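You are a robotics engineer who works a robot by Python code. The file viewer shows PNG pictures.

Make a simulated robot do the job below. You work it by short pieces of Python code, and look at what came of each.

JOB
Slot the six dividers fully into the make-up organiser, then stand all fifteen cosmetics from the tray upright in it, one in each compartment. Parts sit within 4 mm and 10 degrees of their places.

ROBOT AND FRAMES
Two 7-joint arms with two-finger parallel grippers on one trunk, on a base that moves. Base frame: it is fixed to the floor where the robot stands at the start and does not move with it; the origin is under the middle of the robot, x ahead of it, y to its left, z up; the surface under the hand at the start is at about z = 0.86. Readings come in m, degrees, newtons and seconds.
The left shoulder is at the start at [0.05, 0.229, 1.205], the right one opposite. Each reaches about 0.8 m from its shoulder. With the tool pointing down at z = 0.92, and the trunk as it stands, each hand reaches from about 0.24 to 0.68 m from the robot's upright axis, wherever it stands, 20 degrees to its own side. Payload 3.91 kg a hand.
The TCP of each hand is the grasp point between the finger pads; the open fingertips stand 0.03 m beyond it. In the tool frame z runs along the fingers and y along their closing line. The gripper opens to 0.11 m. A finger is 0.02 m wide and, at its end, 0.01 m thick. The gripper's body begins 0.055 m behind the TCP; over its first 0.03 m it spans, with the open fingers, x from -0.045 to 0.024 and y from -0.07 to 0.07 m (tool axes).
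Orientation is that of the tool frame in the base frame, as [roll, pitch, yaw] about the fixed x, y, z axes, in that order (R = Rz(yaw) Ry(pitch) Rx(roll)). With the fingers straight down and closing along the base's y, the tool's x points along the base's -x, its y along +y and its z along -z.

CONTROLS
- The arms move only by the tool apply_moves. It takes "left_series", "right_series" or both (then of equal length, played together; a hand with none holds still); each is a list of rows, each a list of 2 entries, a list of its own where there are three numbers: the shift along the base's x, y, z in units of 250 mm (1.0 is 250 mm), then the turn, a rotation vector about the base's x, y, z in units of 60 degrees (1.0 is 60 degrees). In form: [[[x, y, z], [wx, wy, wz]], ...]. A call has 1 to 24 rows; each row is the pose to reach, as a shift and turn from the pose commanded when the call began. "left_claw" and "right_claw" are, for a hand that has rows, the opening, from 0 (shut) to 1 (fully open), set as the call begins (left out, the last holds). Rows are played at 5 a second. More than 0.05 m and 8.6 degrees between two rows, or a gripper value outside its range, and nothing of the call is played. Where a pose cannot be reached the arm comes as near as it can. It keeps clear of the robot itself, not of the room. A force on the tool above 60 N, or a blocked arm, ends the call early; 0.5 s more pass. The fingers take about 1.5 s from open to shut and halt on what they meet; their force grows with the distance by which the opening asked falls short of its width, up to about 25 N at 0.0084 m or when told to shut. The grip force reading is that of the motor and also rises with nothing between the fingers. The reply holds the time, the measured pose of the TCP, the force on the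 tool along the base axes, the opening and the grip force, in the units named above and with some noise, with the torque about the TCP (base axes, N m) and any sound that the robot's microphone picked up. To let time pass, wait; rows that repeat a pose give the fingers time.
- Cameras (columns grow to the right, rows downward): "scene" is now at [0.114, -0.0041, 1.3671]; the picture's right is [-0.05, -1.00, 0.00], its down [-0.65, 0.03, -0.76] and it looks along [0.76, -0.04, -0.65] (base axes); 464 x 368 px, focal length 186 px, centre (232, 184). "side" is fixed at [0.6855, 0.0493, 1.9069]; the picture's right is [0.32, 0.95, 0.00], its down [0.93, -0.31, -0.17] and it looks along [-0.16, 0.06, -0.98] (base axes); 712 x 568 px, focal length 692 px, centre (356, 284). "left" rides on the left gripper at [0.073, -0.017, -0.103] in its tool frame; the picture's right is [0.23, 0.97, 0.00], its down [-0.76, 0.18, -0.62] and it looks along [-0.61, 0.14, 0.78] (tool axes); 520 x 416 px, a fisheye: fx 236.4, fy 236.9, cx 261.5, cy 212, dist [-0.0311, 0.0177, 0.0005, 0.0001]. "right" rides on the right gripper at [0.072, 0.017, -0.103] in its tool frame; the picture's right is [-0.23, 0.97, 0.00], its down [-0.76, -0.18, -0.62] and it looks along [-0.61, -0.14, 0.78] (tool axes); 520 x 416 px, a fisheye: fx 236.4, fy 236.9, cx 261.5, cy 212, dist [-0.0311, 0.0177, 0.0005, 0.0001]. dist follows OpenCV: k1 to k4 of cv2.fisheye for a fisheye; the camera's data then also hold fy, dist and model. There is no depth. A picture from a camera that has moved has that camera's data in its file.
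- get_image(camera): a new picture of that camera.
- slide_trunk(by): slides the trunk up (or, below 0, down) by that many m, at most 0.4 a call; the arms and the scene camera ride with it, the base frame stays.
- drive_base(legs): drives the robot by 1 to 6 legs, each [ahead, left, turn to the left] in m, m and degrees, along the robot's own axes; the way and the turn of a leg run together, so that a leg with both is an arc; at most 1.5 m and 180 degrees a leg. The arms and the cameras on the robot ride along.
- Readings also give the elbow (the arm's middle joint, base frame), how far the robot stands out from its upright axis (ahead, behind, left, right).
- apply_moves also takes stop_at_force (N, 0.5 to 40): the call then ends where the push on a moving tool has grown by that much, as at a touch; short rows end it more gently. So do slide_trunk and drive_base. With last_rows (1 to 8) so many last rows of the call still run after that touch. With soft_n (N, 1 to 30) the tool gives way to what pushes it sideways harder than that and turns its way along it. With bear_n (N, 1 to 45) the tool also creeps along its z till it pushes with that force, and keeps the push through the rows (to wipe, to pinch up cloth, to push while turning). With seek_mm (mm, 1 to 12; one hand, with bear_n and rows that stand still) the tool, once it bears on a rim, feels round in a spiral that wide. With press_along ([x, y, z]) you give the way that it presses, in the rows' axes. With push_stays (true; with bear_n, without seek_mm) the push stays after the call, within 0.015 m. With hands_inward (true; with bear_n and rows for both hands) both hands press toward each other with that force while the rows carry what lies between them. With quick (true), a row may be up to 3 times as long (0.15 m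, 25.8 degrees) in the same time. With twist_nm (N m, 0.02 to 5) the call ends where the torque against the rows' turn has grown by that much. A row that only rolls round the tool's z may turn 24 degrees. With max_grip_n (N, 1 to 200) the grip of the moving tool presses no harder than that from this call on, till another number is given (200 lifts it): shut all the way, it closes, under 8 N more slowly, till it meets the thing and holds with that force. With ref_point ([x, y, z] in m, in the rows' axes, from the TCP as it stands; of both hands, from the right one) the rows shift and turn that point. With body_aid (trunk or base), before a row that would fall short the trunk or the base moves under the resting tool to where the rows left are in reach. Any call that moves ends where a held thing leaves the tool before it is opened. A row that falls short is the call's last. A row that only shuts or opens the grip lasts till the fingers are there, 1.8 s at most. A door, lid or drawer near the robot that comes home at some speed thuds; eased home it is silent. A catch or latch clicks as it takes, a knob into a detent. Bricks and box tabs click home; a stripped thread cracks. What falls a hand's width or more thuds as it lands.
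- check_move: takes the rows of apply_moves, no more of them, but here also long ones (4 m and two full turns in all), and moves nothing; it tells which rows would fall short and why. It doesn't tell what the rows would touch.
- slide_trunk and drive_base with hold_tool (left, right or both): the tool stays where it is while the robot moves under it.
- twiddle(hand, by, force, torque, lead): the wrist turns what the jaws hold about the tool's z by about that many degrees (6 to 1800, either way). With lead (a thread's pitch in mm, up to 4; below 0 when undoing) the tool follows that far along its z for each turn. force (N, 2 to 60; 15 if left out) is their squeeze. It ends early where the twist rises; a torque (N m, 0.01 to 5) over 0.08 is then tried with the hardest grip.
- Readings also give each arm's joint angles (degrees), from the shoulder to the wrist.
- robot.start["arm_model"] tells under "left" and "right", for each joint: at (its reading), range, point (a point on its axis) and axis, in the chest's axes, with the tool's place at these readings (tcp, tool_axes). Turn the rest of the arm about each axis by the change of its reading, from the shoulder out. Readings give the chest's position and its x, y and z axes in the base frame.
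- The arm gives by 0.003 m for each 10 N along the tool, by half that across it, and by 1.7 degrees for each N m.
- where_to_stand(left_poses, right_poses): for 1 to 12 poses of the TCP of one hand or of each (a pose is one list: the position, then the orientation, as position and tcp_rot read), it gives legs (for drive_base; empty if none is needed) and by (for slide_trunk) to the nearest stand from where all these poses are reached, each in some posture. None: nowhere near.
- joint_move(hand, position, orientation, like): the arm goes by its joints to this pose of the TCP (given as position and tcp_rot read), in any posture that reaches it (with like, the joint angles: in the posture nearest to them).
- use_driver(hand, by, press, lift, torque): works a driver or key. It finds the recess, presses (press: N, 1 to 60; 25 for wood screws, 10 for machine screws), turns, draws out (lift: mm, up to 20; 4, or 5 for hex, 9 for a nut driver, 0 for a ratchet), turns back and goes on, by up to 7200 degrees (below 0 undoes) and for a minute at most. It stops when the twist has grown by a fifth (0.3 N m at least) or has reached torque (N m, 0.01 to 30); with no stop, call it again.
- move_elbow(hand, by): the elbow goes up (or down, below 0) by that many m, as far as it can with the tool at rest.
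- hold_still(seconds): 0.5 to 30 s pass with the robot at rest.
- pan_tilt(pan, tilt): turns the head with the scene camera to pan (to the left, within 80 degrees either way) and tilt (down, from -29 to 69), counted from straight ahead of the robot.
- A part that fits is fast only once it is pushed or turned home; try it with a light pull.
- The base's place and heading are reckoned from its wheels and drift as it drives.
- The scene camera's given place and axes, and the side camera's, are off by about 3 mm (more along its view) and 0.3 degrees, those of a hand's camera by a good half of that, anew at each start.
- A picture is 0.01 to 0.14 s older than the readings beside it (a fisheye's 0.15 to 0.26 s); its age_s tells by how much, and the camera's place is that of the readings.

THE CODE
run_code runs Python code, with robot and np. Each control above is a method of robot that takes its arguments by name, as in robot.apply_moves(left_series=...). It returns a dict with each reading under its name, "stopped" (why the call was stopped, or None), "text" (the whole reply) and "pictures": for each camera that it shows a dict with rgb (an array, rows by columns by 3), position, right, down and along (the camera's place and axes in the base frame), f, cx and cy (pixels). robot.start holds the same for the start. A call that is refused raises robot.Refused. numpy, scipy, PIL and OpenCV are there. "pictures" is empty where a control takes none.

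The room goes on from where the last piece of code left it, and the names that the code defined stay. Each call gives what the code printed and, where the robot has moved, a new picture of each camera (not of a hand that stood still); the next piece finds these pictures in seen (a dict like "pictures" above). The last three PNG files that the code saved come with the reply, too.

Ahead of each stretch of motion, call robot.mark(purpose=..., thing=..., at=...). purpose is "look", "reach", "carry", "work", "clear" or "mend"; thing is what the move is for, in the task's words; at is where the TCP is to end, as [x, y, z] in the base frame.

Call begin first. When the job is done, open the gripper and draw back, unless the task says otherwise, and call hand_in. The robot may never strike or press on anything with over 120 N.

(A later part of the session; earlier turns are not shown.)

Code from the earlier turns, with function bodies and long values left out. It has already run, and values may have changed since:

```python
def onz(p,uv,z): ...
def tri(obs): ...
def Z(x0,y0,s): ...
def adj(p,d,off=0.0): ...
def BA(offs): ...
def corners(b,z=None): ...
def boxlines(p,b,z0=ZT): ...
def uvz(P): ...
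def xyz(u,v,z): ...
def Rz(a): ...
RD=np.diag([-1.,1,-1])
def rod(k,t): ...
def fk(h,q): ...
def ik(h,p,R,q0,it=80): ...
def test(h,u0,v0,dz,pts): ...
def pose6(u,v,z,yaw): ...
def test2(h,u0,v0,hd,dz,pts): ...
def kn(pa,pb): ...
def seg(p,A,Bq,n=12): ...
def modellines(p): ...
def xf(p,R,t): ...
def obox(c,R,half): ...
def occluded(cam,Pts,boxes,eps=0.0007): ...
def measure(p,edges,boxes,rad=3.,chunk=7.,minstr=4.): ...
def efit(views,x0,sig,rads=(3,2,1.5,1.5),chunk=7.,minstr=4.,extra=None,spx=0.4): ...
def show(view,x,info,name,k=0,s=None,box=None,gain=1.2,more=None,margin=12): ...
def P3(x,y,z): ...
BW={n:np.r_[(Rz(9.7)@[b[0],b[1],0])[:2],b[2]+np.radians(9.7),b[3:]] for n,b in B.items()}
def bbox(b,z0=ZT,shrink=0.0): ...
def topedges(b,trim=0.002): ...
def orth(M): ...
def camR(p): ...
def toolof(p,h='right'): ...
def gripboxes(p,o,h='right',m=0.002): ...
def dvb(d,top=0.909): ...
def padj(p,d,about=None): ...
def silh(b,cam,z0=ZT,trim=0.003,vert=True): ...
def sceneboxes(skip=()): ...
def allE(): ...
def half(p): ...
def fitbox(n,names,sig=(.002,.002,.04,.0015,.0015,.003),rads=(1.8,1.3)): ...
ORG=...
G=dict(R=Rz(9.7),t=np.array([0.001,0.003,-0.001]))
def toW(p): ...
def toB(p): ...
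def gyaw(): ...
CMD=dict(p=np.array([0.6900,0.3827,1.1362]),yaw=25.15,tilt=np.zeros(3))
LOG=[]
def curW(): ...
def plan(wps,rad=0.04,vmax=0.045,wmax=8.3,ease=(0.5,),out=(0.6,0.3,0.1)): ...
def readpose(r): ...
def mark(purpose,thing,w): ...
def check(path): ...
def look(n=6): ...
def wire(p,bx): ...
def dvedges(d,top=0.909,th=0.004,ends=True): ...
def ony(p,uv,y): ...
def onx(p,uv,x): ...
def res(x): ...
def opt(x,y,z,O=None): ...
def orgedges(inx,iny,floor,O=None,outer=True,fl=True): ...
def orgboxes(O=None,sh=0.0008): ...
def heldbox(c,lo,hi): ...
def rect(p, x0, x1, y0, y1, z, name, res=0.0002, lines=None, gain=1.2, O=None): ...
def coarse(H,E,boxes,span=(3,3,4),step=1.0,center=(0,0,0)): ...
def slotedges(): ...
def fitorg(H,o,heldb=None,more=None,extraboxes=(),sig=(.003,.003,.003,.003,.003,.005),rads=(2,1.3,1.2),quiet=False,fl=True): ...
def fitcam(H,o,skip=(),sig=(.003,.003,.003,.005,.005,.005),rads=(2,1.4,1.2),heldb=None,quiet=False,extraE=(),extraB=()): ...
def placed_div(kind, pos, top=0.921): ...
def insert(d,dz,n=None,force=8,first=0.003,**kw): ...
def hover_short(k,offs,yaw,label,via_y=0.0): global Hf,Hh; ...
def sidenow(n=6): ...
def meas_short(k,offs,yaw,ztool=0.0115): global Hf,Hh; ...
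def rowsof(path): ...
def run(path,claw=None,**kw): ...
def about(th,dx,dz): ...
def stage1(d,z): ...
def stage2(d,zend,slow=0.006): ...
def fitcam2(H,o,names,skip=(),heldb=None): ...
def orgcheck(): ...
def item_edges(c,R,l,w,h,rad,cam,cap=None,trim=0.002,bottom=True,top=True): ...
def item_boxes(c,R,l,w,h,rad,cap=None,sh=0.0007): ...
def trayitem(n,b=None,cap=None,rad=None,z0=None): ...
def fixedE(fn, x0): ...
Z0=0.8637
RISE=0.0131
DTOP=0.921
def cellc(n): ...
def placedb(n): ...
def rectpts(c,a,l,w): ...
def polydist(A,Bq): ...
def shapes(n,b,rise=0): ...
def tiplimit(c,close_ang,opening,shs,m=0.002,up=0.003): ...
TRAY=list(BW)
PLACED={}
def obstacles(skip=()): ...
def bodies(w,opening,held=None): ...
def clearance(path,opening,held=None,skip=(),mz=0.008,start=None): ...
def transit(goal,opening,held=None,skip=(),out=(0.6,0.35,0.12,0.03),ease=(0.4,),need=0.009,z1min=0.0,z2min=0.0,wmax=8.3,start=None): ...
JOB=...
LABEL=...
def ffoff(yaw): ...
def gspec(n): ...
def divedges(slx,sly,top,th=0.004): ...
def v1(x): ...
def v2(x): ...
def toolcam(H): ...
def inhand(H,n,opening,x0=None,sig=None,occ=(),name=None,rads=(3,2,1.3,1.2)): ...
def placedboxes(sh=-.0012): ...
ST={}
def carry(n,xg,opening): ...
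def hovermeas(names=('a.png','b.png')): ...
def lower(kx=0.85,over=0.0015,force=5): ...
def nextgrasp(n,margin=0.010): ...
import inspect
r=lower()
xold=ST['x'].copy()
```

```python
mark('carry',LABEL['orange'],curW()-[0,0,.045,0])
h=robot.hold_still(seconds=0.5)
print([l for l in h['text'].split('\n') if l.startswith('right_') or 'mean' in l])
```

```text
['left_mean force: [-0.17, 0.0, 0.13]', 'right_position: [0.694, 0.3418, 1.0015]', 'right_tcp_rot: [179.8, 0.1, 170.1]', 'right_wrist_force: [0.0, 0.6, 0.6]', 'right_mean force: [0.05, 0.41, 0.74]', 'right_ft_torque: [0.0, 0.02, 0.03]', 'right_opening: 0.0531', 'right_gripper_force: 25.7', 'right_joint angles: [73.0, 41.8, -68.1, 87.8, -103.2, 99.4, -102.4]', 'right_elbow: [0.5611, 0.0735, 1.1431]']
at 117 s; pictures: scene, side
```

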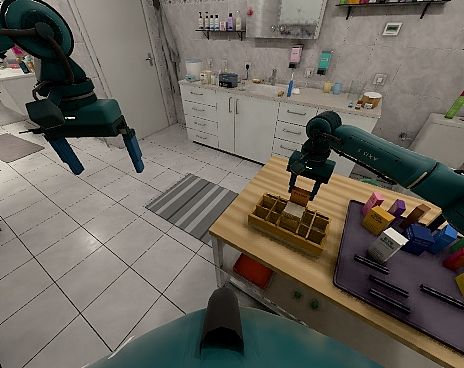

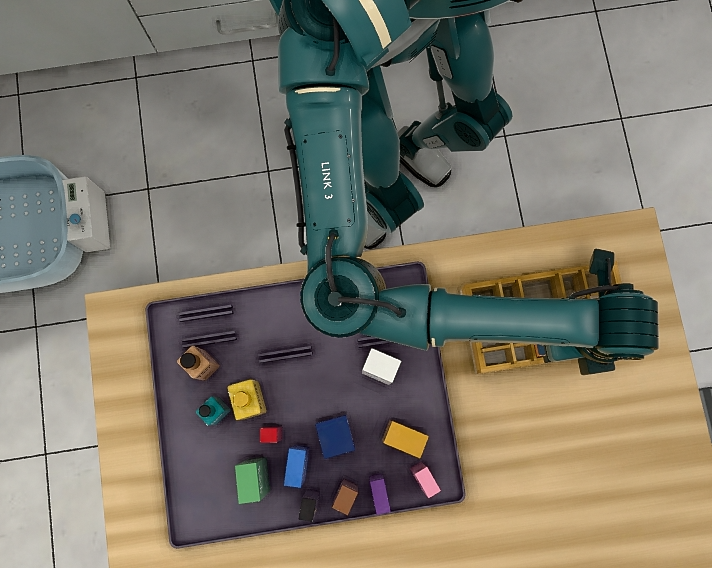

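```python
for e in LOG[-14:]:
    print(np.round(toW(e[0]),4), round(e[1]+gyaw(),2), 'err',np.round(G['R']@(e[2]-e[0])*1e3,1), round(e[3]-e[1],2), np.round((G['R']@e[4])[:2],2), bool(e[5]))
```

```text
[ 0.495  -0.0424  0.9225] -270.0 err [-0.2 -1.   1.1] 0.1 [0.2 0.2] False
[0.5909 0.3991 0.988 ] -179.85 err [-0.7 -0.3 -0.9] 0.25 [-0.1 -0.2] False
[0.5899 0.3986 0.958 ] -180.15 err [-0.8 -0.4  1.3] -0.05 [-0.1 -0.2] False
[0.5899 0.3988 0.935 ] -180.15 err [-0.4 -0.6  2.6] -0.15 [-0.1  0. ] False
[0.5899 0.3988 0.975 ] -180.15 err [-0.6 -0.6  1. ] -0.05 [-0.1 -0.1] False
[0.6149 0.0924 0.9407] -87.2 err [-0.7 -0.5  1.1] -0.1 [-0.3  -0.01] False
[0.6149 0.0924 0.9407] -87.2 err [-0.8 -0.4  1. ] -0.2 [-0.1 -0. ] False
[0.5893 0.4577 1.0057] 0.03 err [-0.5 -0.2  0.4] 0.17 [0.2 0.1] False
[0.59   0.4579 0.9537] -0.19 err [-0.   0.6  1.1] 0.39 [0.1 0.2] False
[0.59   0.4579 0.9537] -0.19 err [ 0.1 -0.6 -0.1] -0.11 [0.  0.1] False
[ 0.7201 -0.1038  0.941 ] -70.9 err [-1.9 -0.5  0.2] -0.1 [0.19 0.07] False
[ 0.7201 -0.1038  0.941 ] -70.9 err [-1.9 -0.5  0.1] -0.1 [0.19 0.07] False
[0.6292 0.4578 1.0061] -0.05 err [-1.   0.1  0.5] -0.15 [ 0.2 -0.1] False
[0.6289 0.4578 0.9541] 0.02 err [-0.8 -0.5 46.4] -0.22 [ 0.2 -0.1] True
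at 117 s; pictures: none, as the robot has not moved
```

```python
def relower(d,up=0.0015,over=0.0015,force=5):
    c0=curW();a=c0+[d[0],d[1],up,0];zend=Z0+RISE+ST['x'][2]-over
    pa=[c0+[d[0]*.5,d[1]*.5,up,0],a,a-[0,0,up+.001,0],a-[0,0,up+.004,0]]
    b=a.copy();b[2]=zend+.003
    k=int(np.ceil((pa[-1][2]-b[2])/.005));pa+=list(np.linspace(pa[-1],b,k+1)[1:])+[b-[0,0,.003,0]]
    r=run(pa,stop_at_force=force)
    zb=toW(r['right_position'])[2]-ST['x'][2]
    print('item bottom at %.4f (floor %.4f)'%(zb,Z0+RISE));ST['seated']=zb<Z0+RISE+.003
    return r
mark('carry',LABEL['orange'],curW()-[0,0,.045,0])
r=relower([0.0011,0.0])
```

```text
t=119.8 rows=13 z=0.9551 err mm [-1.5  0.4  1. ] yaw 0.28 tilt [ 0.  -0.1] F [-0.5  0.2  2.7] T [ 0.    0.03 -0.06] open 0.0531 grip 25.0 q [  69.   42.  -70.   86. -106.   94. -104.]
item bottom at 0.8763 (floor 0.8768)
at 120 s; pictures: scene, right, side
```

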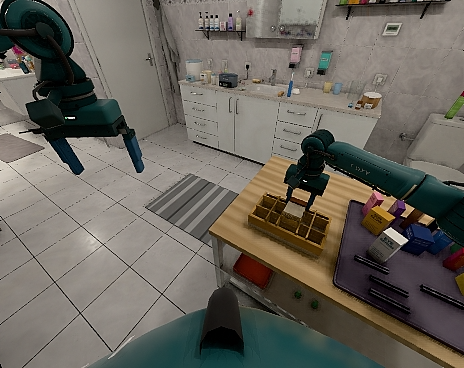

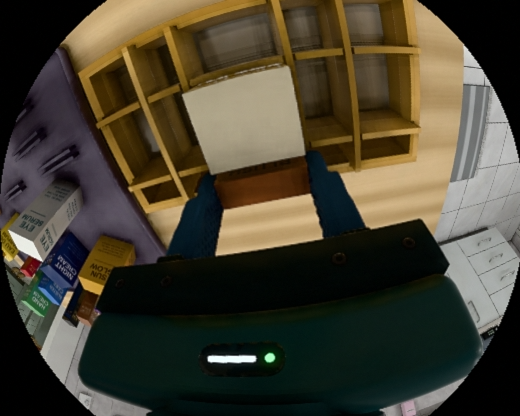

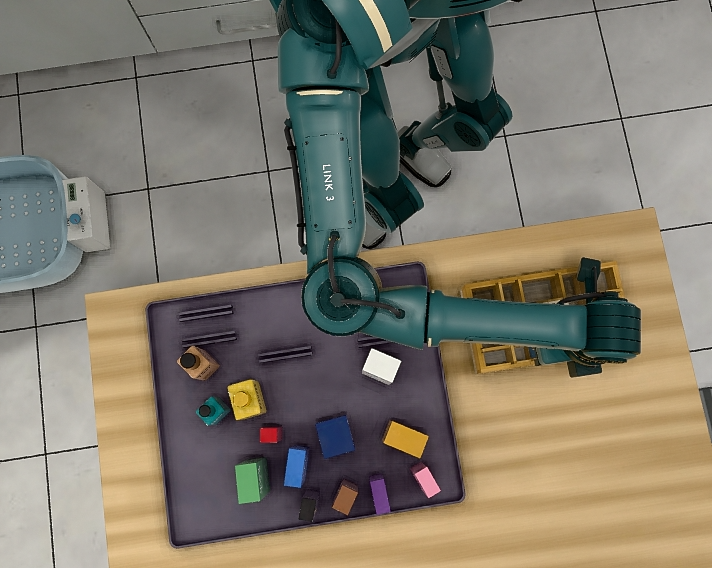

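```python
def transit(goal,opening,held=None,skip=(),out=(0.6,0.35,0.12,0.03),ease=(0.4,),need=0.009,z1min=0.0,z2min=0.0,wmax=8.3,start=None):
    c0=curW();goal=np.array(goal,float);best=None
    e0=clearance([c0],opening,held,skip);e1=clearance([goal],opening,held,skip,start=goal)
    def ok(wst): return all(d>=min(need,min(e0.get(k,(1,))[0],e1.get(k,(1,))[0])-.0012) for k,(d,ne) in wst.items())
    cands=sorted([(a+b+.3*abs(c0[2]+a-goal[2]-b),a,b) for a in np.arange(max(.035,z1min),.19,.015) for b in np.arange(max(.02,z2min),.19,.015)])
    for _,a,b in cands:
        for vm,wm,q in [(.045,wmax,False),(.049,8.5,False),(.055,10,True),(.062,12,True),(.07,14,True)]:
            pa=plan([c0+[0,0,a,0],goal+[0,0,b,0],goal],rad=0.03,out=[o*.045/vm for o in out],ease=[e*.045/vm for e in ease],wmax=wm,vmax=vm)
            if len(pa)<=24: break
        wst=clearance(pa,opening,held,skip)
        if ok(wst):
            ST['quick']=q
            print('path: up %.3f, down %.3f, rows %d quick %s'%(a,b,len(pa),q),{k:round(d*1e3,1) for k,(d,ne) in wst.items()});return pa
    raise RuntimeError('no path')
def qk(): return {'quick':True} if ST.get('quick') else {}
def nextgrasp(n,margin=0.010):
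    m=ST['n'];assert ST['seated'];PLACED[m]=placedb(m)
    c0=curW();g,wd,held=gspec(n);orel=ST['opening']+.0011+.007;onx_=wd+margin
    def minc(w,o,skip): 
        e=clearance([w],o,None,skip,start=np.array(w),mz=.0015);return min([d for d,_ in e.values()]+[.015])
    o=max(orel,onx_);single=False
    if o-onx_<.03 and minc(c0,o,(m,))>=.002 and minc(g,o,(n,))>=.003:
        pa=transit(g,o);single=not ST['quick']
    if single:
        mark('clear',LABEL[m],c0+[0,0,.03,0])
        r=run([c0],claw=o)
        mark('reach',LABEL[n],g)
        r=run(pa)
    else:
        print('release clearance',minc(c0,orel,(m,)))
        top=max([t for p_,t,k in obstacles() if polydist(p_,rectpts(c0[:2],np.radians(c0[3]+90),max(orel,onx_)+.032,.022))<.003])
        up=max(.02,top+.008+.030-c0[2]);k=int(np.ceil(up/.03))
        mark('clear',LABEL[m],c0+[0,0,up,0])
        r=run([c0,c0]+[c0+[0,0,up*f,0] for f in ([.3,.8,1] if k<=2 else [.2,.55,.85,1])],claw=orel)
        pa=transit(g,onx_,z1min=.0)
        mark('reach',LABEL[n],g)
        r=run(pa,claw=onx_,**qk())
    assert not r['stopped'] and np.linalg.norm(r['right_wrist_force'])<3.5
    r=run([g],claw=0.0)
    print('expected width',round(wd,4));assert abs(r['right_opening']+.0013-wd)<.003
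    Hg=look();ST['Hg']=Hg
    xg,_,info=inhand(Hg,n,r['right_opening'],name='c.png')
    ST.update(xg=xg,opening=r['right_opening'],seated=False,n=n)
    return xg,info
def carry(n,xg,opening):
    ax,part,dep,yg,yp=JOB[n];_,wd,held=gspec(n);held['zb']=xg[2]
    yaw=yp+np.degrees(ORG[2])+np.degrees(xg[5]);c=cellc(n)[0]
    tcp=opt(c[0],c[1],DTOP+.0065)-Rz(yaw)@RD@xg[:3]
    g=np.r_[tcp-ffoff(yaw)*[1,1,0],yaw]
    if n in TRAY: TRAY.remove(n)
    pa=transit(g,opening+.001,held,out=(0.6,0.3,0.08,0.02),z1min=.035)
    mark('carry',LABEL[n],g-[0,0,.05,0])
    r=run(pa,**qk())
    assert not r['stopped']
    h=robot.hold_still(seconds=0.5)
    print('settled err mm',np.round(G['R']@(np.array(h['right_position'])-CMD['p'])*1e3,1),'F',h['right_mean force'])
    ST.update(n=n,xg=xg,opening=r['right_opening'])
    return hovermeas()
xg,info=nextgrasp('gold')
if info['rms']<.45 and abs(xg[0])<.004: carry('gold',xg,ST['opening'])
```

```text
path: up 0.065, down 0.065, rows 12 quick False {('tip', 'cream'): np.float64(6.5), ('tip', 'orange'): np.float64(4.0), ('tip', 'pink'): np.float64(11.2), ('tip', 'gold'): np.float64(4.1), ('finger', 'pink'): np.float64(10.7)}
t=120.3 rows=1 z=0.9536 err mm [-0.8 -0.5 -0.5] yaw 0.28 tilt [0. 0.] F [-0.8  0.9  0. ] T [-0.01 -0.01  0.01] open 0.0638 grip 0.1 q [  69.   42.  -70.   86. -106.   94. -104.]
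t=123.0 rows=12 z=0.9432 err mm [-0.5  0.2  0. ] yaw 0.10 tilt [ 0.22 -0.02] F [0.4 0.3 0.3] T [-0.02  0.02 -0.02] open 0.0638 grip 0.1 q [  61.   70.  -65.   82.  -99.   86. -104.]
t=124.1 rows=1 z=0.9433 err mm [-0.5  0.2  0.1] yaw 0.10 tilt [ 0.31 -0.07] F [-0.8 -0.4  0.2] T [-0.02  0.01 -0.02] open 0.0525 grip 24.8 q [  61.   70.  -65.   82.  -99.   86. -104.]
expected width 0.0539
in hand: bottom centre mm [-0.51 -0.3  80.16] rot [ 0.21  0.13 -0.01] size [31.8 53.3] n 68 rms 0.22 sd [0.28 0.16 0.53]
path: up 0.050, down 0.050, rows 12 quick False {('tip', 'pink'): np.float64(11.2), ('finger', 'pink'): np.float64(10.7), ('item', 'pink'): np.float64(11.1), ('item', 'cream'): np.float64(4.7)}
t=126.8 rows=12 z=1.0071 err mm [-0.9 -1.  -0.6] yaw -0.04 tilt [0.3 0. ] F [ 0.4  0.3 -0.6] T [-0.   -0.03 -0.02] open 0.0524 grip 24.5 q [ 76.  44. -74. 106. -98.  98. -86.]
settled err mm [-0.9 -1.1 -0.5] F [-0.17, 0.29, -0.67]
in hand: bottom centre mm [-0.54 -0.35 80.34] rot [ 0.26 -0.   -0.06] size [31.8 53.2] n 68 rms 0.23 sd [0.14 0.14 0.22]
cam adj [-0.1 -1.4 -3.7] [-0.05 -0.02  0.12] n 166 rms 0.20 | tcp [0.5417 0.4573 1.0067] tcp-cmd [-1.7 -0.6 -0.9] rot [0.28 0.09 0.1 ]
bottom z 0.9264  needed shift mm [ 0.58 -0.47] yaw -0.15 lean over 45 mm [ 0.07 -0.02] cam sd [0.38 0.38 0.25]
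at 127 s; pictures: scene, right, side, c.png, b.png, a.png
```

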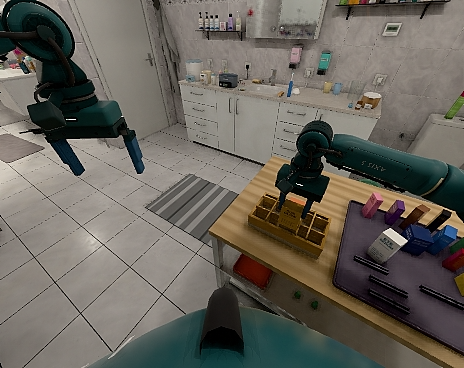

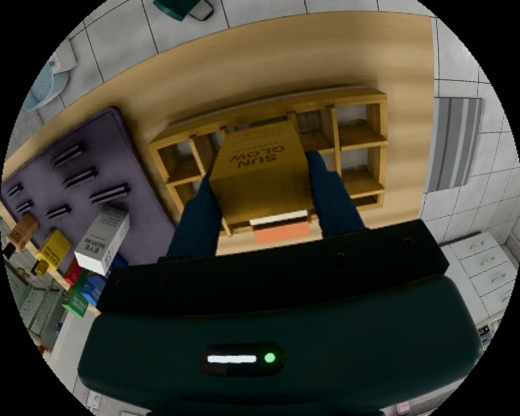

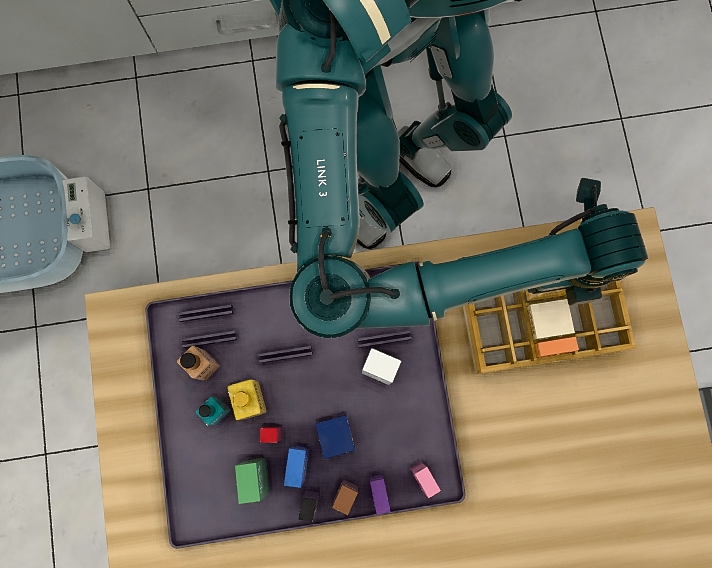

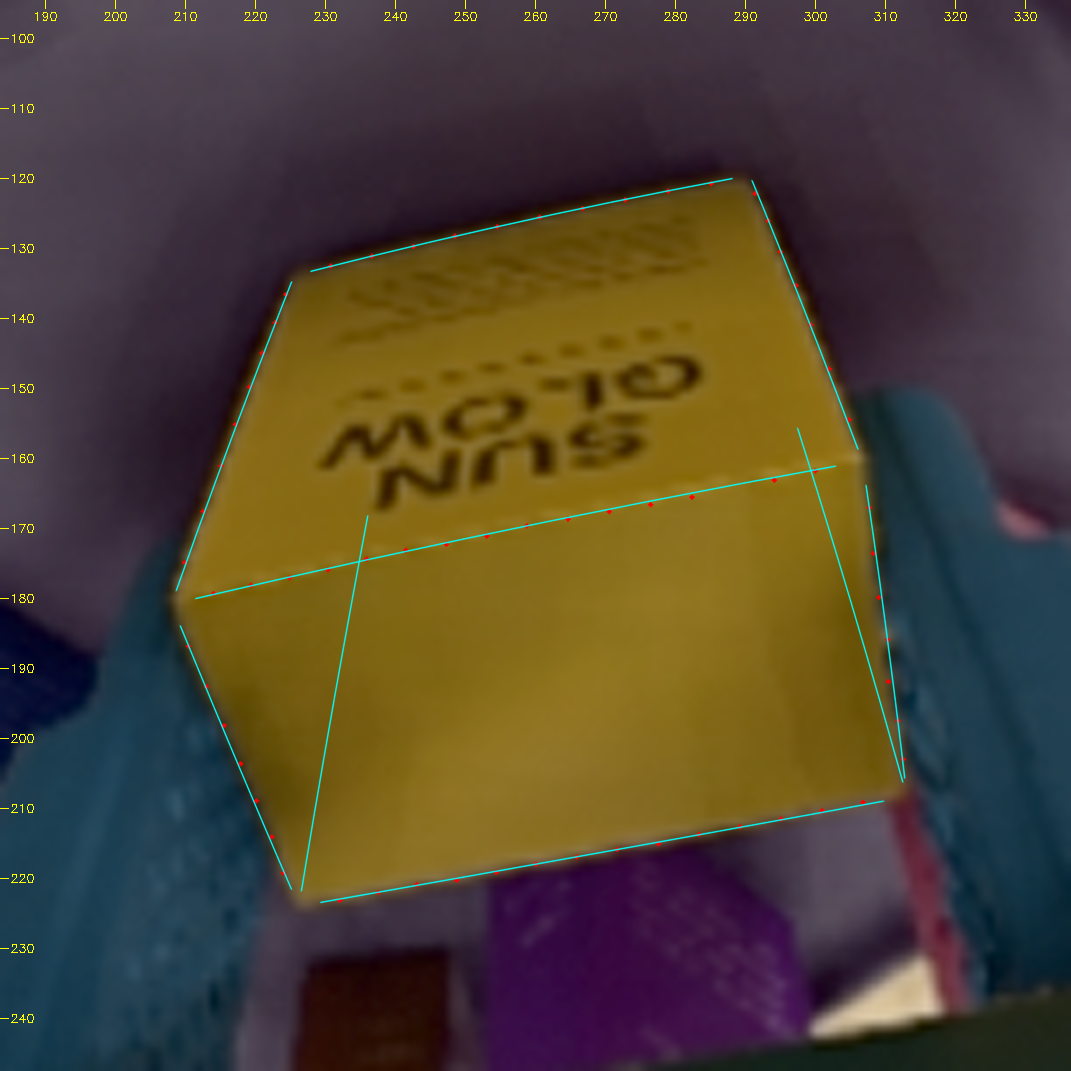

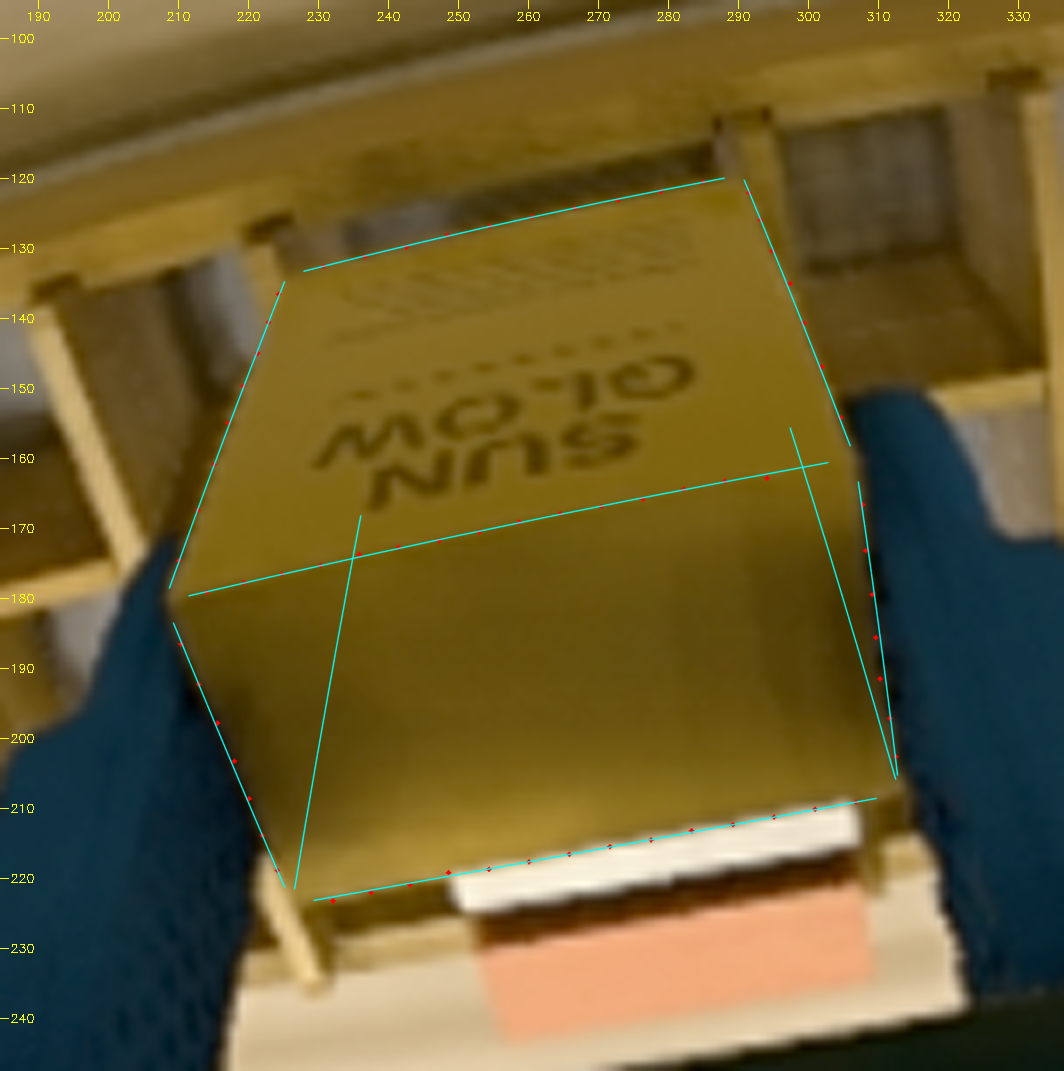

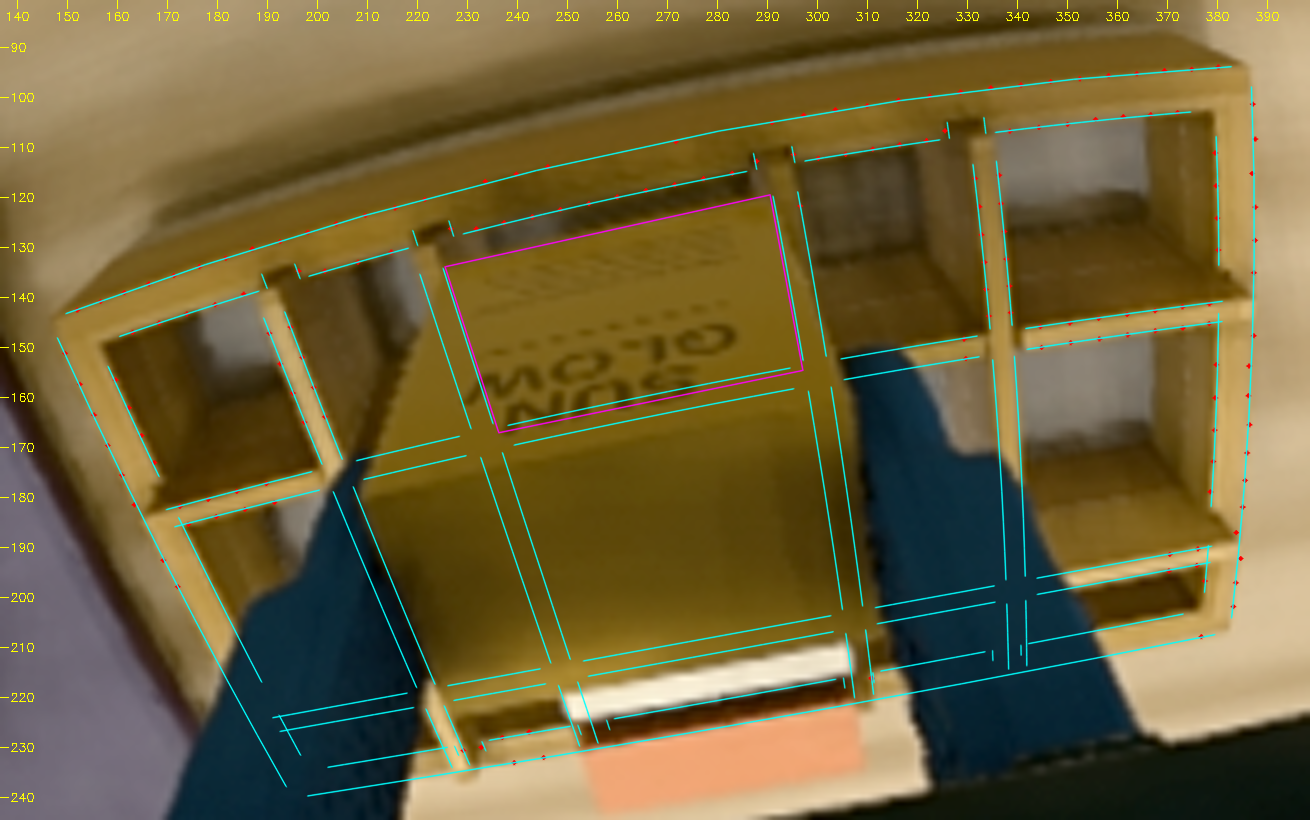

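```python
r=lower(kx=1.0)
```

```text
t=130.7 rows=13 z=0.9564 err mm [-0.2 -0.8  0.8] yaw 0.08 tilt [0.3 0. ] F [0.4 0.2 1. ] T [ 0.03  0.01 -0.02] open 0.0524 grip 24.7 q [  71.   44.  -77.  105. -103.   92.  -87.]
  >> ["stopped in row 13 (right hand): the force on the tool changed by as much as was asked; the commanded pose now lies on the row's line, as far along as the tool got"]
item bottom at 0.8761 (floor 0.8768)
at 131 s; pictures: scene, right, side
```

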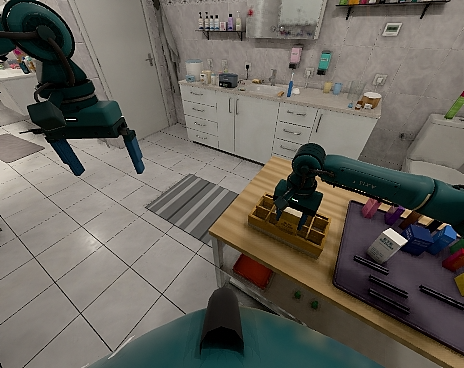

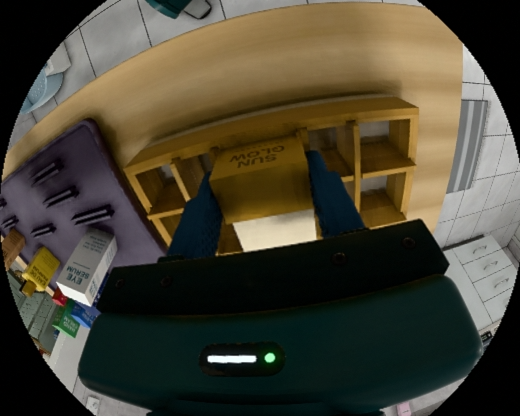

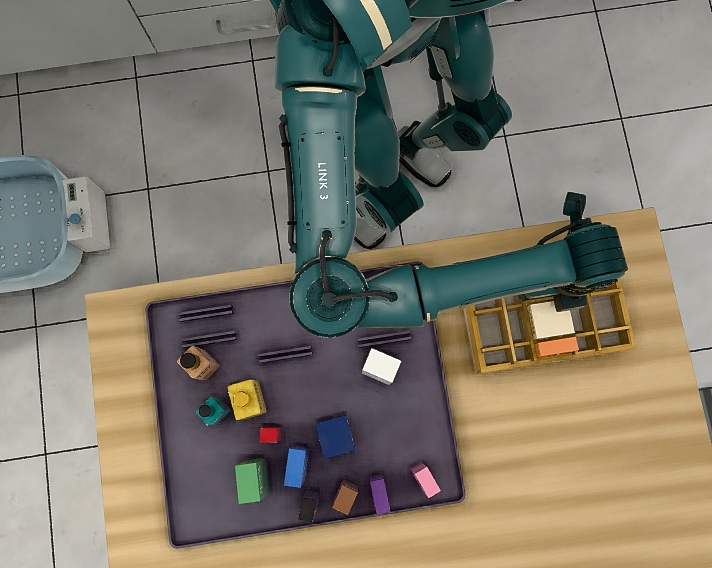

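```python
xg,info=nextgrasp('navy')
if info['rms']<.45 and abs(xg[0])<.004: carry('navy',xg,ST['opening'])
```

```text
path: up 0.065, down 0.065, rows 16 quick False {('tip', 'cream'): np.float64(10.2), ('tip', 'gold'): np.float64(1.7), ('tip', 'navy'): np.float64(5.8)}
t=131.2 rows=1 z=0.9563 err mm [-0.2 -0.8 -0.1] yaw 0.08 tilt [0.3 0. ] F [0.8 0.  0.3] T [ 0.01 -0.01  0.03] open 0.0604 grip 0.1 q [  71.   44.  -77.  105. -103.   92.  -87.]
t=134.8 rows=16 z=0.9402 err mm [-1.9 -0.1 -1.2] yaw 0.20 tilt [-0.18 -0.22] F [-1.  -0.7 -0.4] T [-0.02 -0.01 -0.04] open 0.0604 grip 0.0 q [ 59.  84. -70.  86. -93.  79. -60.]
t=135.9 rows=1 z=0.9401 err mm [-1.9 -0.1 -1.3] yaw 0.20 tilt [-0.18 -0.22] F [ 1.  -0.9  0.4] T [ 0.01 -0.03  0.  ] open 0.0483 grip 24.7 q [ 59.  84. -70.  86. -93.  79. -60.]
expected width 0.0483
in hand: bottom centre mm [1.900e-01 5.000e-02 7.718e+01] rot [0.14 0.05 0.15] size [43.3 48.3] n 51 rms 0.36 sd [0.32 0.2  0.54]
path: up 0.110, down 0.035, rows 16 quick False {}
t=139.4 rows=16 z=1.0048 err mm [-0.2 -0.7  0.1] yaw 0.20 tilt [ 0.  -0.1] F [ 0.2 -0.9 -1.5] T [-0.02 -0.01  0.  ] open 0.0483 grip 25.1 q [  77.   28.  -72.   80. -104.   99.   -6.]
settled err mm [-0.1 -0.9  0.1] F [-0.48, 0.18, -1.18]
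in hand: bottom centre mm [-2.000e-02 -1.100e-01  7.758e+01] rot [ 0.22 -0.12  0.04] size [43.2 48.3] n 67 rms 0.37 sd [0.16 0.16 0.22]
cam adj [-1.7 -1.1 -2.7] [0.   0.01 0.09] n 68 rms 0.18 | tcp [0.5879 0.5439 1.0041] tcp-cmd [-1.2 -1.1 -0.6] rot [ 0.07 -0.26  0.34]
bottom z 0.9265  needed shift mm [0.79 1.49] yaw -0.46 lean over 45 mm [-0.03  0.04] cam sd [0.62 0.55 0.37]
at 140 s; pictures: scene, right, side, c.png, b.png, a.png
```

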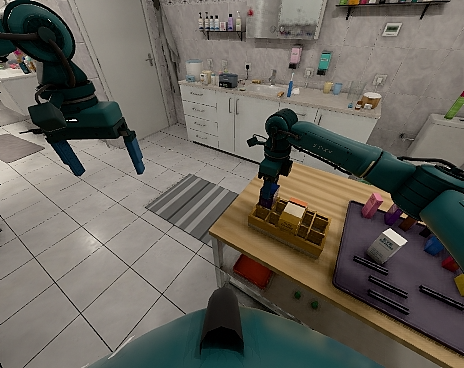

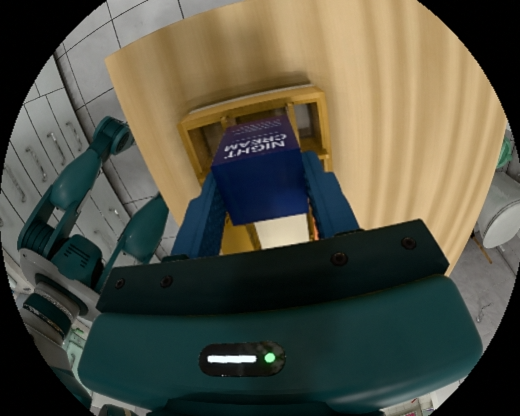

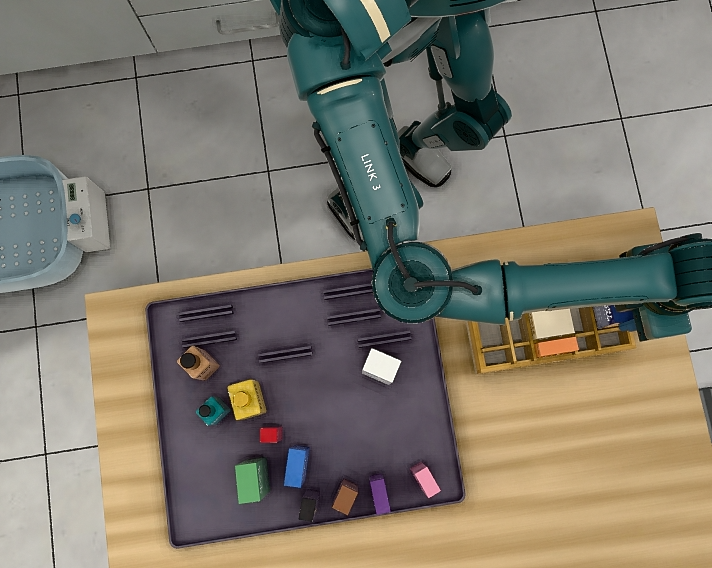

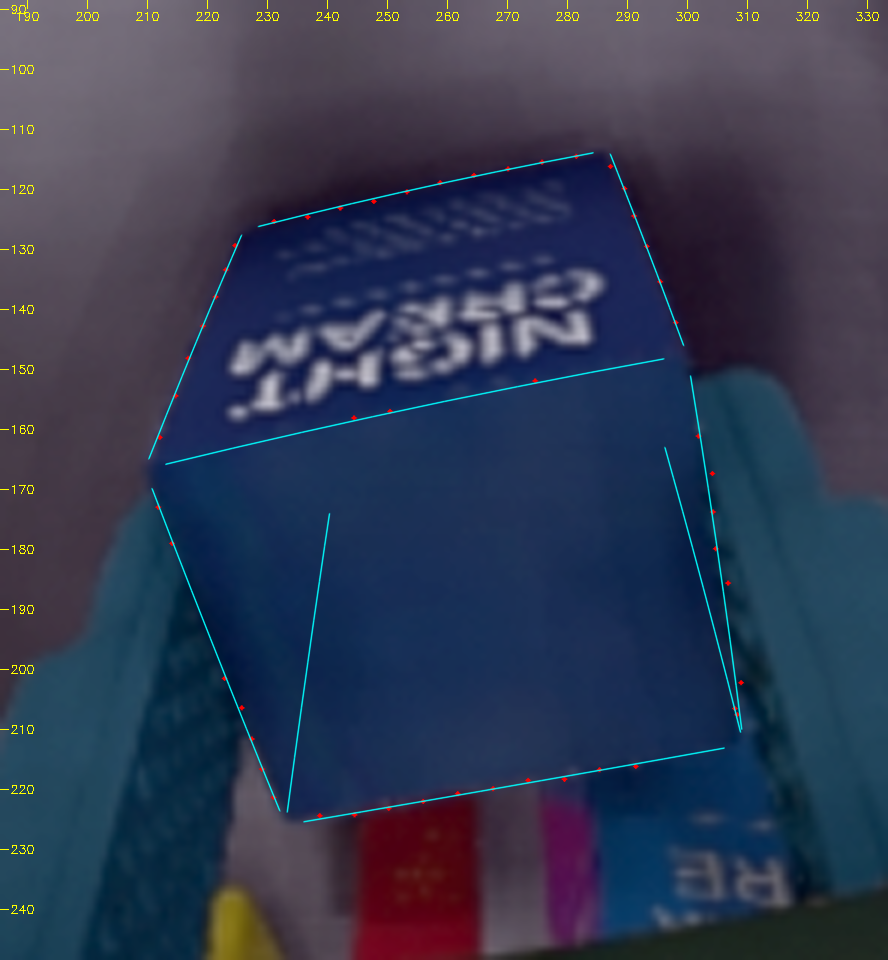

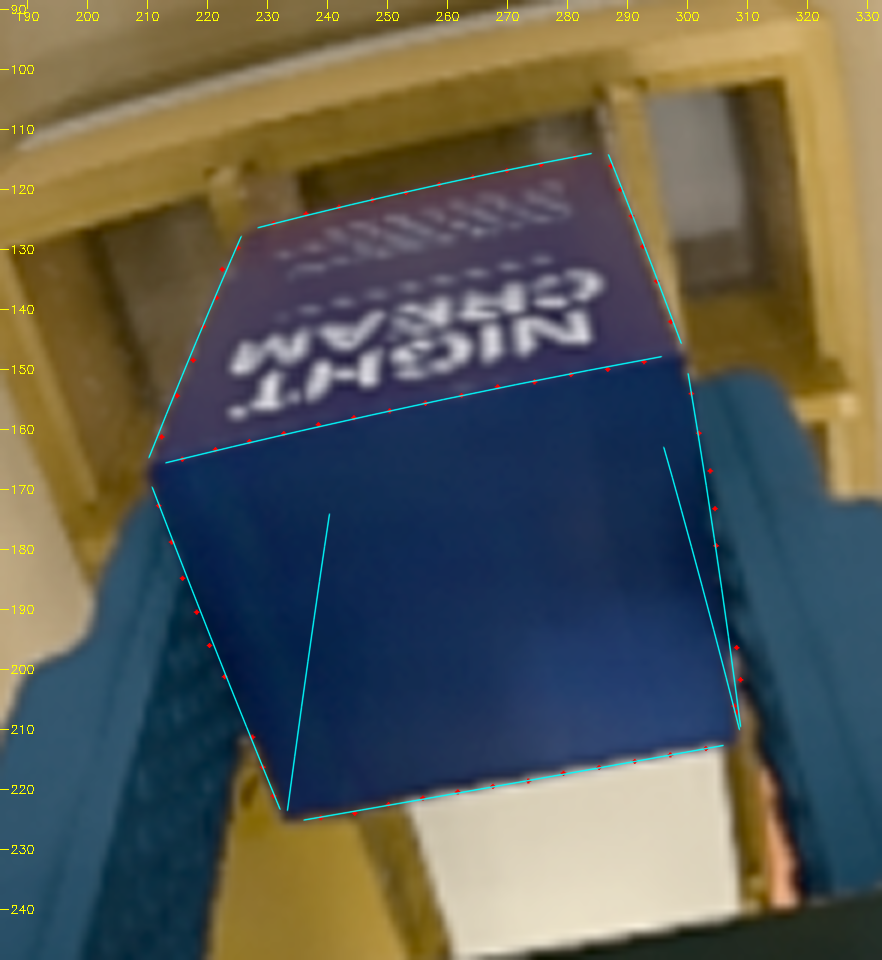

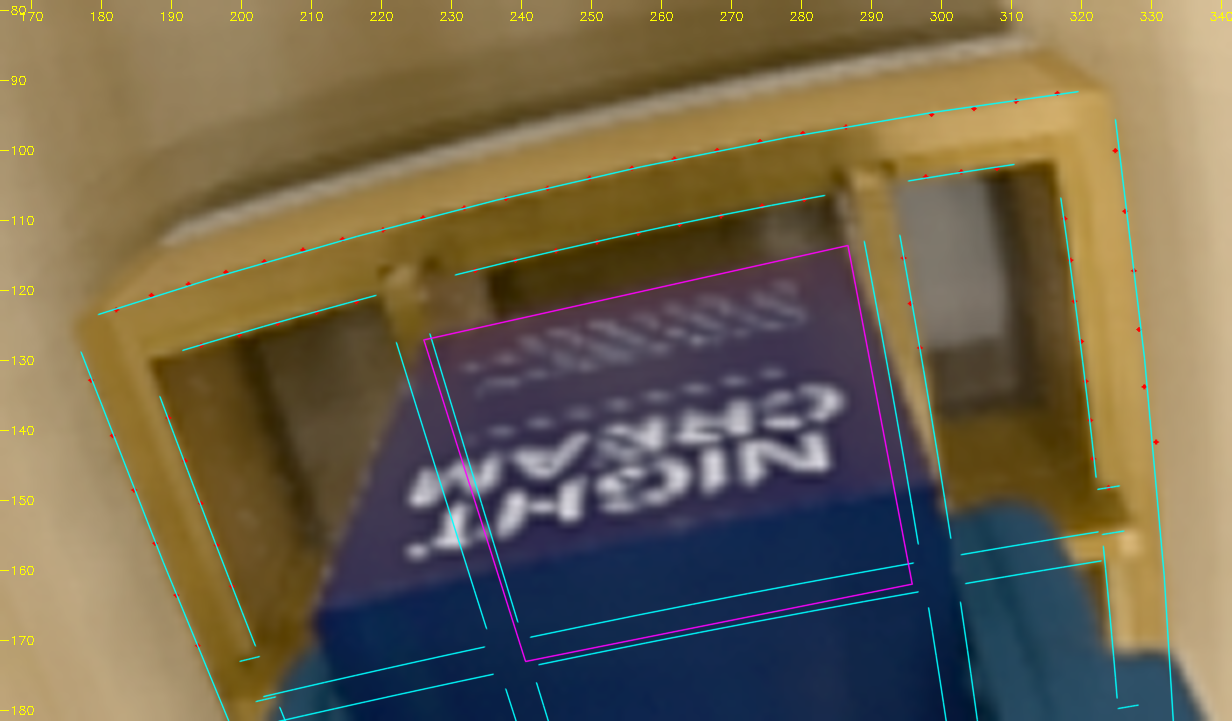

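```python
def lower(over=0.0012,force=5,extra=(0,0),kyaw=.7):
    c0=curW();h=ST.get('eh',np.array([-.0006,-.0004]))
    d=ST['d']+.5*(h-np.array([-.0006,-.0004]))+extra;a=c0+[d[0],d[1],0,ST['dyaw']*kyaw];zend=Z0+RISE+ST['x'][2]-over
    print('shift mm',np.round(d*1e3,2))
    pa=[a-[0,0,.002,0],a-[0,0,.005,0],a-[0,0,.008,0]]
    b=a.copy();b[:2]-=ST['lean']*.045*.5;b[2]=zend+.003
    k=int(np.ceil((pa[-1][2]-b[2])/.005));pa+=list(np.linspace(pa[-1],b,k+1)[1:])+[b-[0,0,.003,0]]
    r=run(pa,stop_at_force=force)
    zb=toW(r['right_position'])[2]-ST['x'][2]
    print('item bottom at %.4f (floor %.4f)'%(zb,Z0+RISE));ST['seated']=zb<Z0+RISE+.003
    return r
def ffoff(yaw):
    return Rz(yaw)@RD@np.array([0.0003,0,0])+[-.0015,-.0005,0]
ffoff_old=lambda yaw: Rz(yaw)@RD@np.array([0.0010,0,0])+[-.0002,-.0007,0]
ST['eh']=np.array([-.0001,-.0009])
r=lower()
```

```text
shift mm [1.04 1.24]
t=142.7 rows=13 z=0.9552 err mm [ 0.1 -0.8  2. ] yaw 0.12 tilt [0. 0.] F [ 0.6 -0.1  2.3] T [-0.04 -0.04 -0.01] open 0.0483 grip 25.2 q [  72.   27.  -75.   78. -107.   94.   -6.]
item bottom at 0.8776 (floor 0.8768)
at 143 s; pictures: scene, right, side
```

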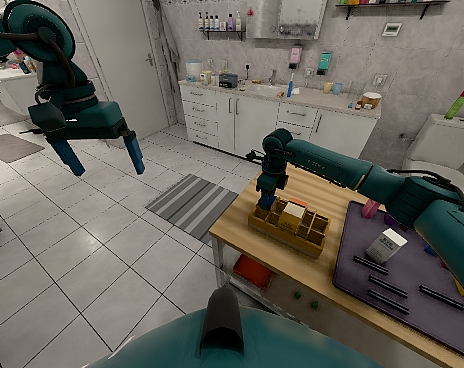

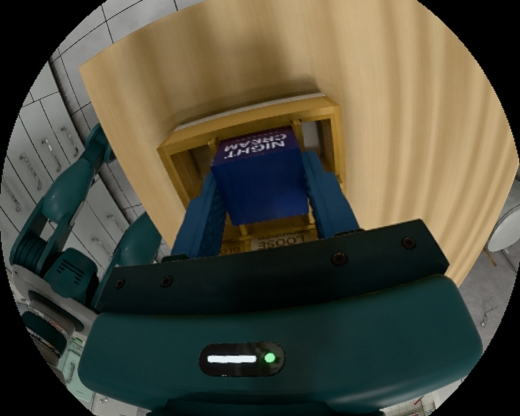

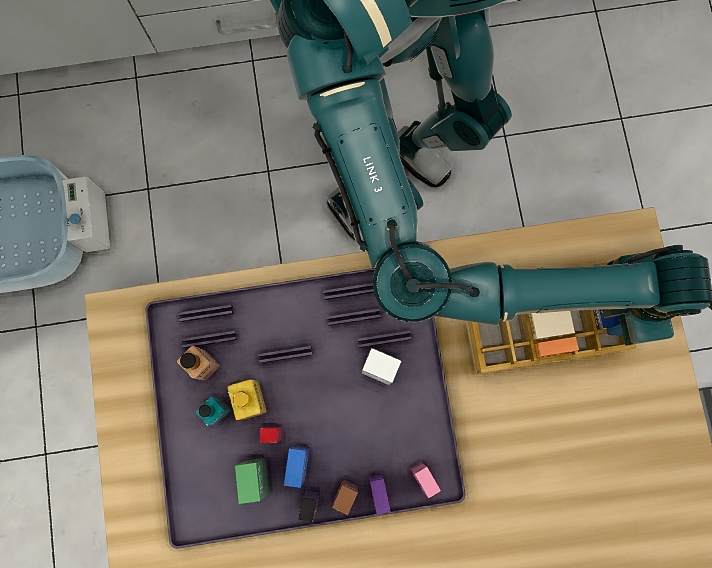

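```python
ffoffP=ffoff; ffoff=ffoff_old
def carry(n,xg,opening):
    ax,part,dep,yg,yp=JOB[n];_,wd,held=gspec(n);held['zb']=xg[2]
    yaw=yp+np.degrees(ORG[2])+np.degrees(xg[5]);c=cellc(n)[0]
    tcp=opt(c[0],c[1],DTOP+.0065)-Rz(yaw)@RD@xg[:3]
    g=np.r_[tcp-ffoffP(yaw)*[1,1,0],yaw]
    if n in TRAY: TRAY.remove(n)
    pa=transit(g,opening+.001,held,out=(0.6,0.3,0.08,0.02),z1min=.035)
    mark('carry',LABEL[n],g-[0,0,.05,0])
    r=run(pa,**qk())
    assert not r['stopped']
    h=robot.hold_still(seconds=0.5)
    eh=G['R']@((np.array(h['right_position'])+r['right_position'])/2-CMD['p'])
    print('settled err mm',np.round(eh*1e3,1),'F',h['right_mean force'])
    ST.update(n=n,xg=xg,opening=r['right_opening'],eh=eh[:2])
    return hovermeas()
xg,info=nextgrasp('purple')
if info['rms']<.45 and abs(xg[0])<.004: carry('purple',xg,ST['opening'])
```

```text
path: up 0.065, down 0.050, rows 15 quick False {('tip', 'navy'): np.float64(2.2), ('tip', 'purple'): np.float64(5.6)}
t=143.7 rows=1 z=0.9531 err mm [-1.3 -0.9 -0.1] yaw 0.12 tilt [0. 0.] F [0.3 0.1 0.8] T [-0.02  0.01  0.03] open 0.0564 grip 0.1 q [  72.   27.  -75.   78. -107.   93.   -6.]
t=147.0 rows=15 z=0.9468 err mm [-1.7 -0.3 -0.6] yaw 0.00 tilt [ 0.01 -0.1 ] F [-0.3 -0.6 -0.5] T [ 0.   -0.02  0.  ] open 0.0564 grip 0.1 q [ 68.  64. -68.  58. -99.  86. -65.]
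t=148.1 rows=1 z=0.9468 err mm [-1.7 -0.1 -0.6] yaw 0.00 tilt [ 0.01 -0.1 ] F [-0.6 -0.5 -0.1] T [0.01 0.01 0.  ] open 0.0423 grip 24.6 q [ 68.  64. -68.  58. -99.  86. -65.]
expected width 0.0435
in hand: bottom centre mm [-1.500e-01  4.000e-02  8.389e+01] rot [-0.05  0.06  0.13] size [18.5 42.9] n 49 rms 0.35 sd [0.39 0.2  0.68]
path: up 0.110, down 0.035, rows 17 quick False {('item', 'navy'): np.float64(8.0)}
t=151.8 rows=17 z=1.0124 err mm [-0.4  0.1  1. ] yaw -0.08 tilt [0.1 0.1] F [ 0.7 -0.9 -0.4] T [-0.02  0.01 -0.02] open 0.0423 grip 24.9 q [  81.   26.  -76.   70. -101.   97. -103.]
settled err mm [-0.5  0.1  1.1] F [-0.16, -0.4, -0.12]
in hand: bottom centre mm [-6.0e-02 -6.0e-02  8.4e+01] rot [-0.   -0.01  0.12] size [18.5 42.8] n 47 rms 0.29 sd [0.32 0.15 0.29]
cam adj [ 0.  -0.9 -2.9] [-0.17  0.07  0.05] n 223 rms 0.30 | tcp [0.6285 0.5457 1.0116] tcp-cmd [-1.9 -0.3  0.2] rot [ 0.23  0.19 -0.03]
bottom z 0.9276  needed shift mm [ 0.45 -0.46] yaw 0.02 lean over 45 mm [ 0.14 -0.18] cam sd [0.37 0.27 0.24]
at 152 s; pictures: scene, right, side, c.png, b.png, a.png
```

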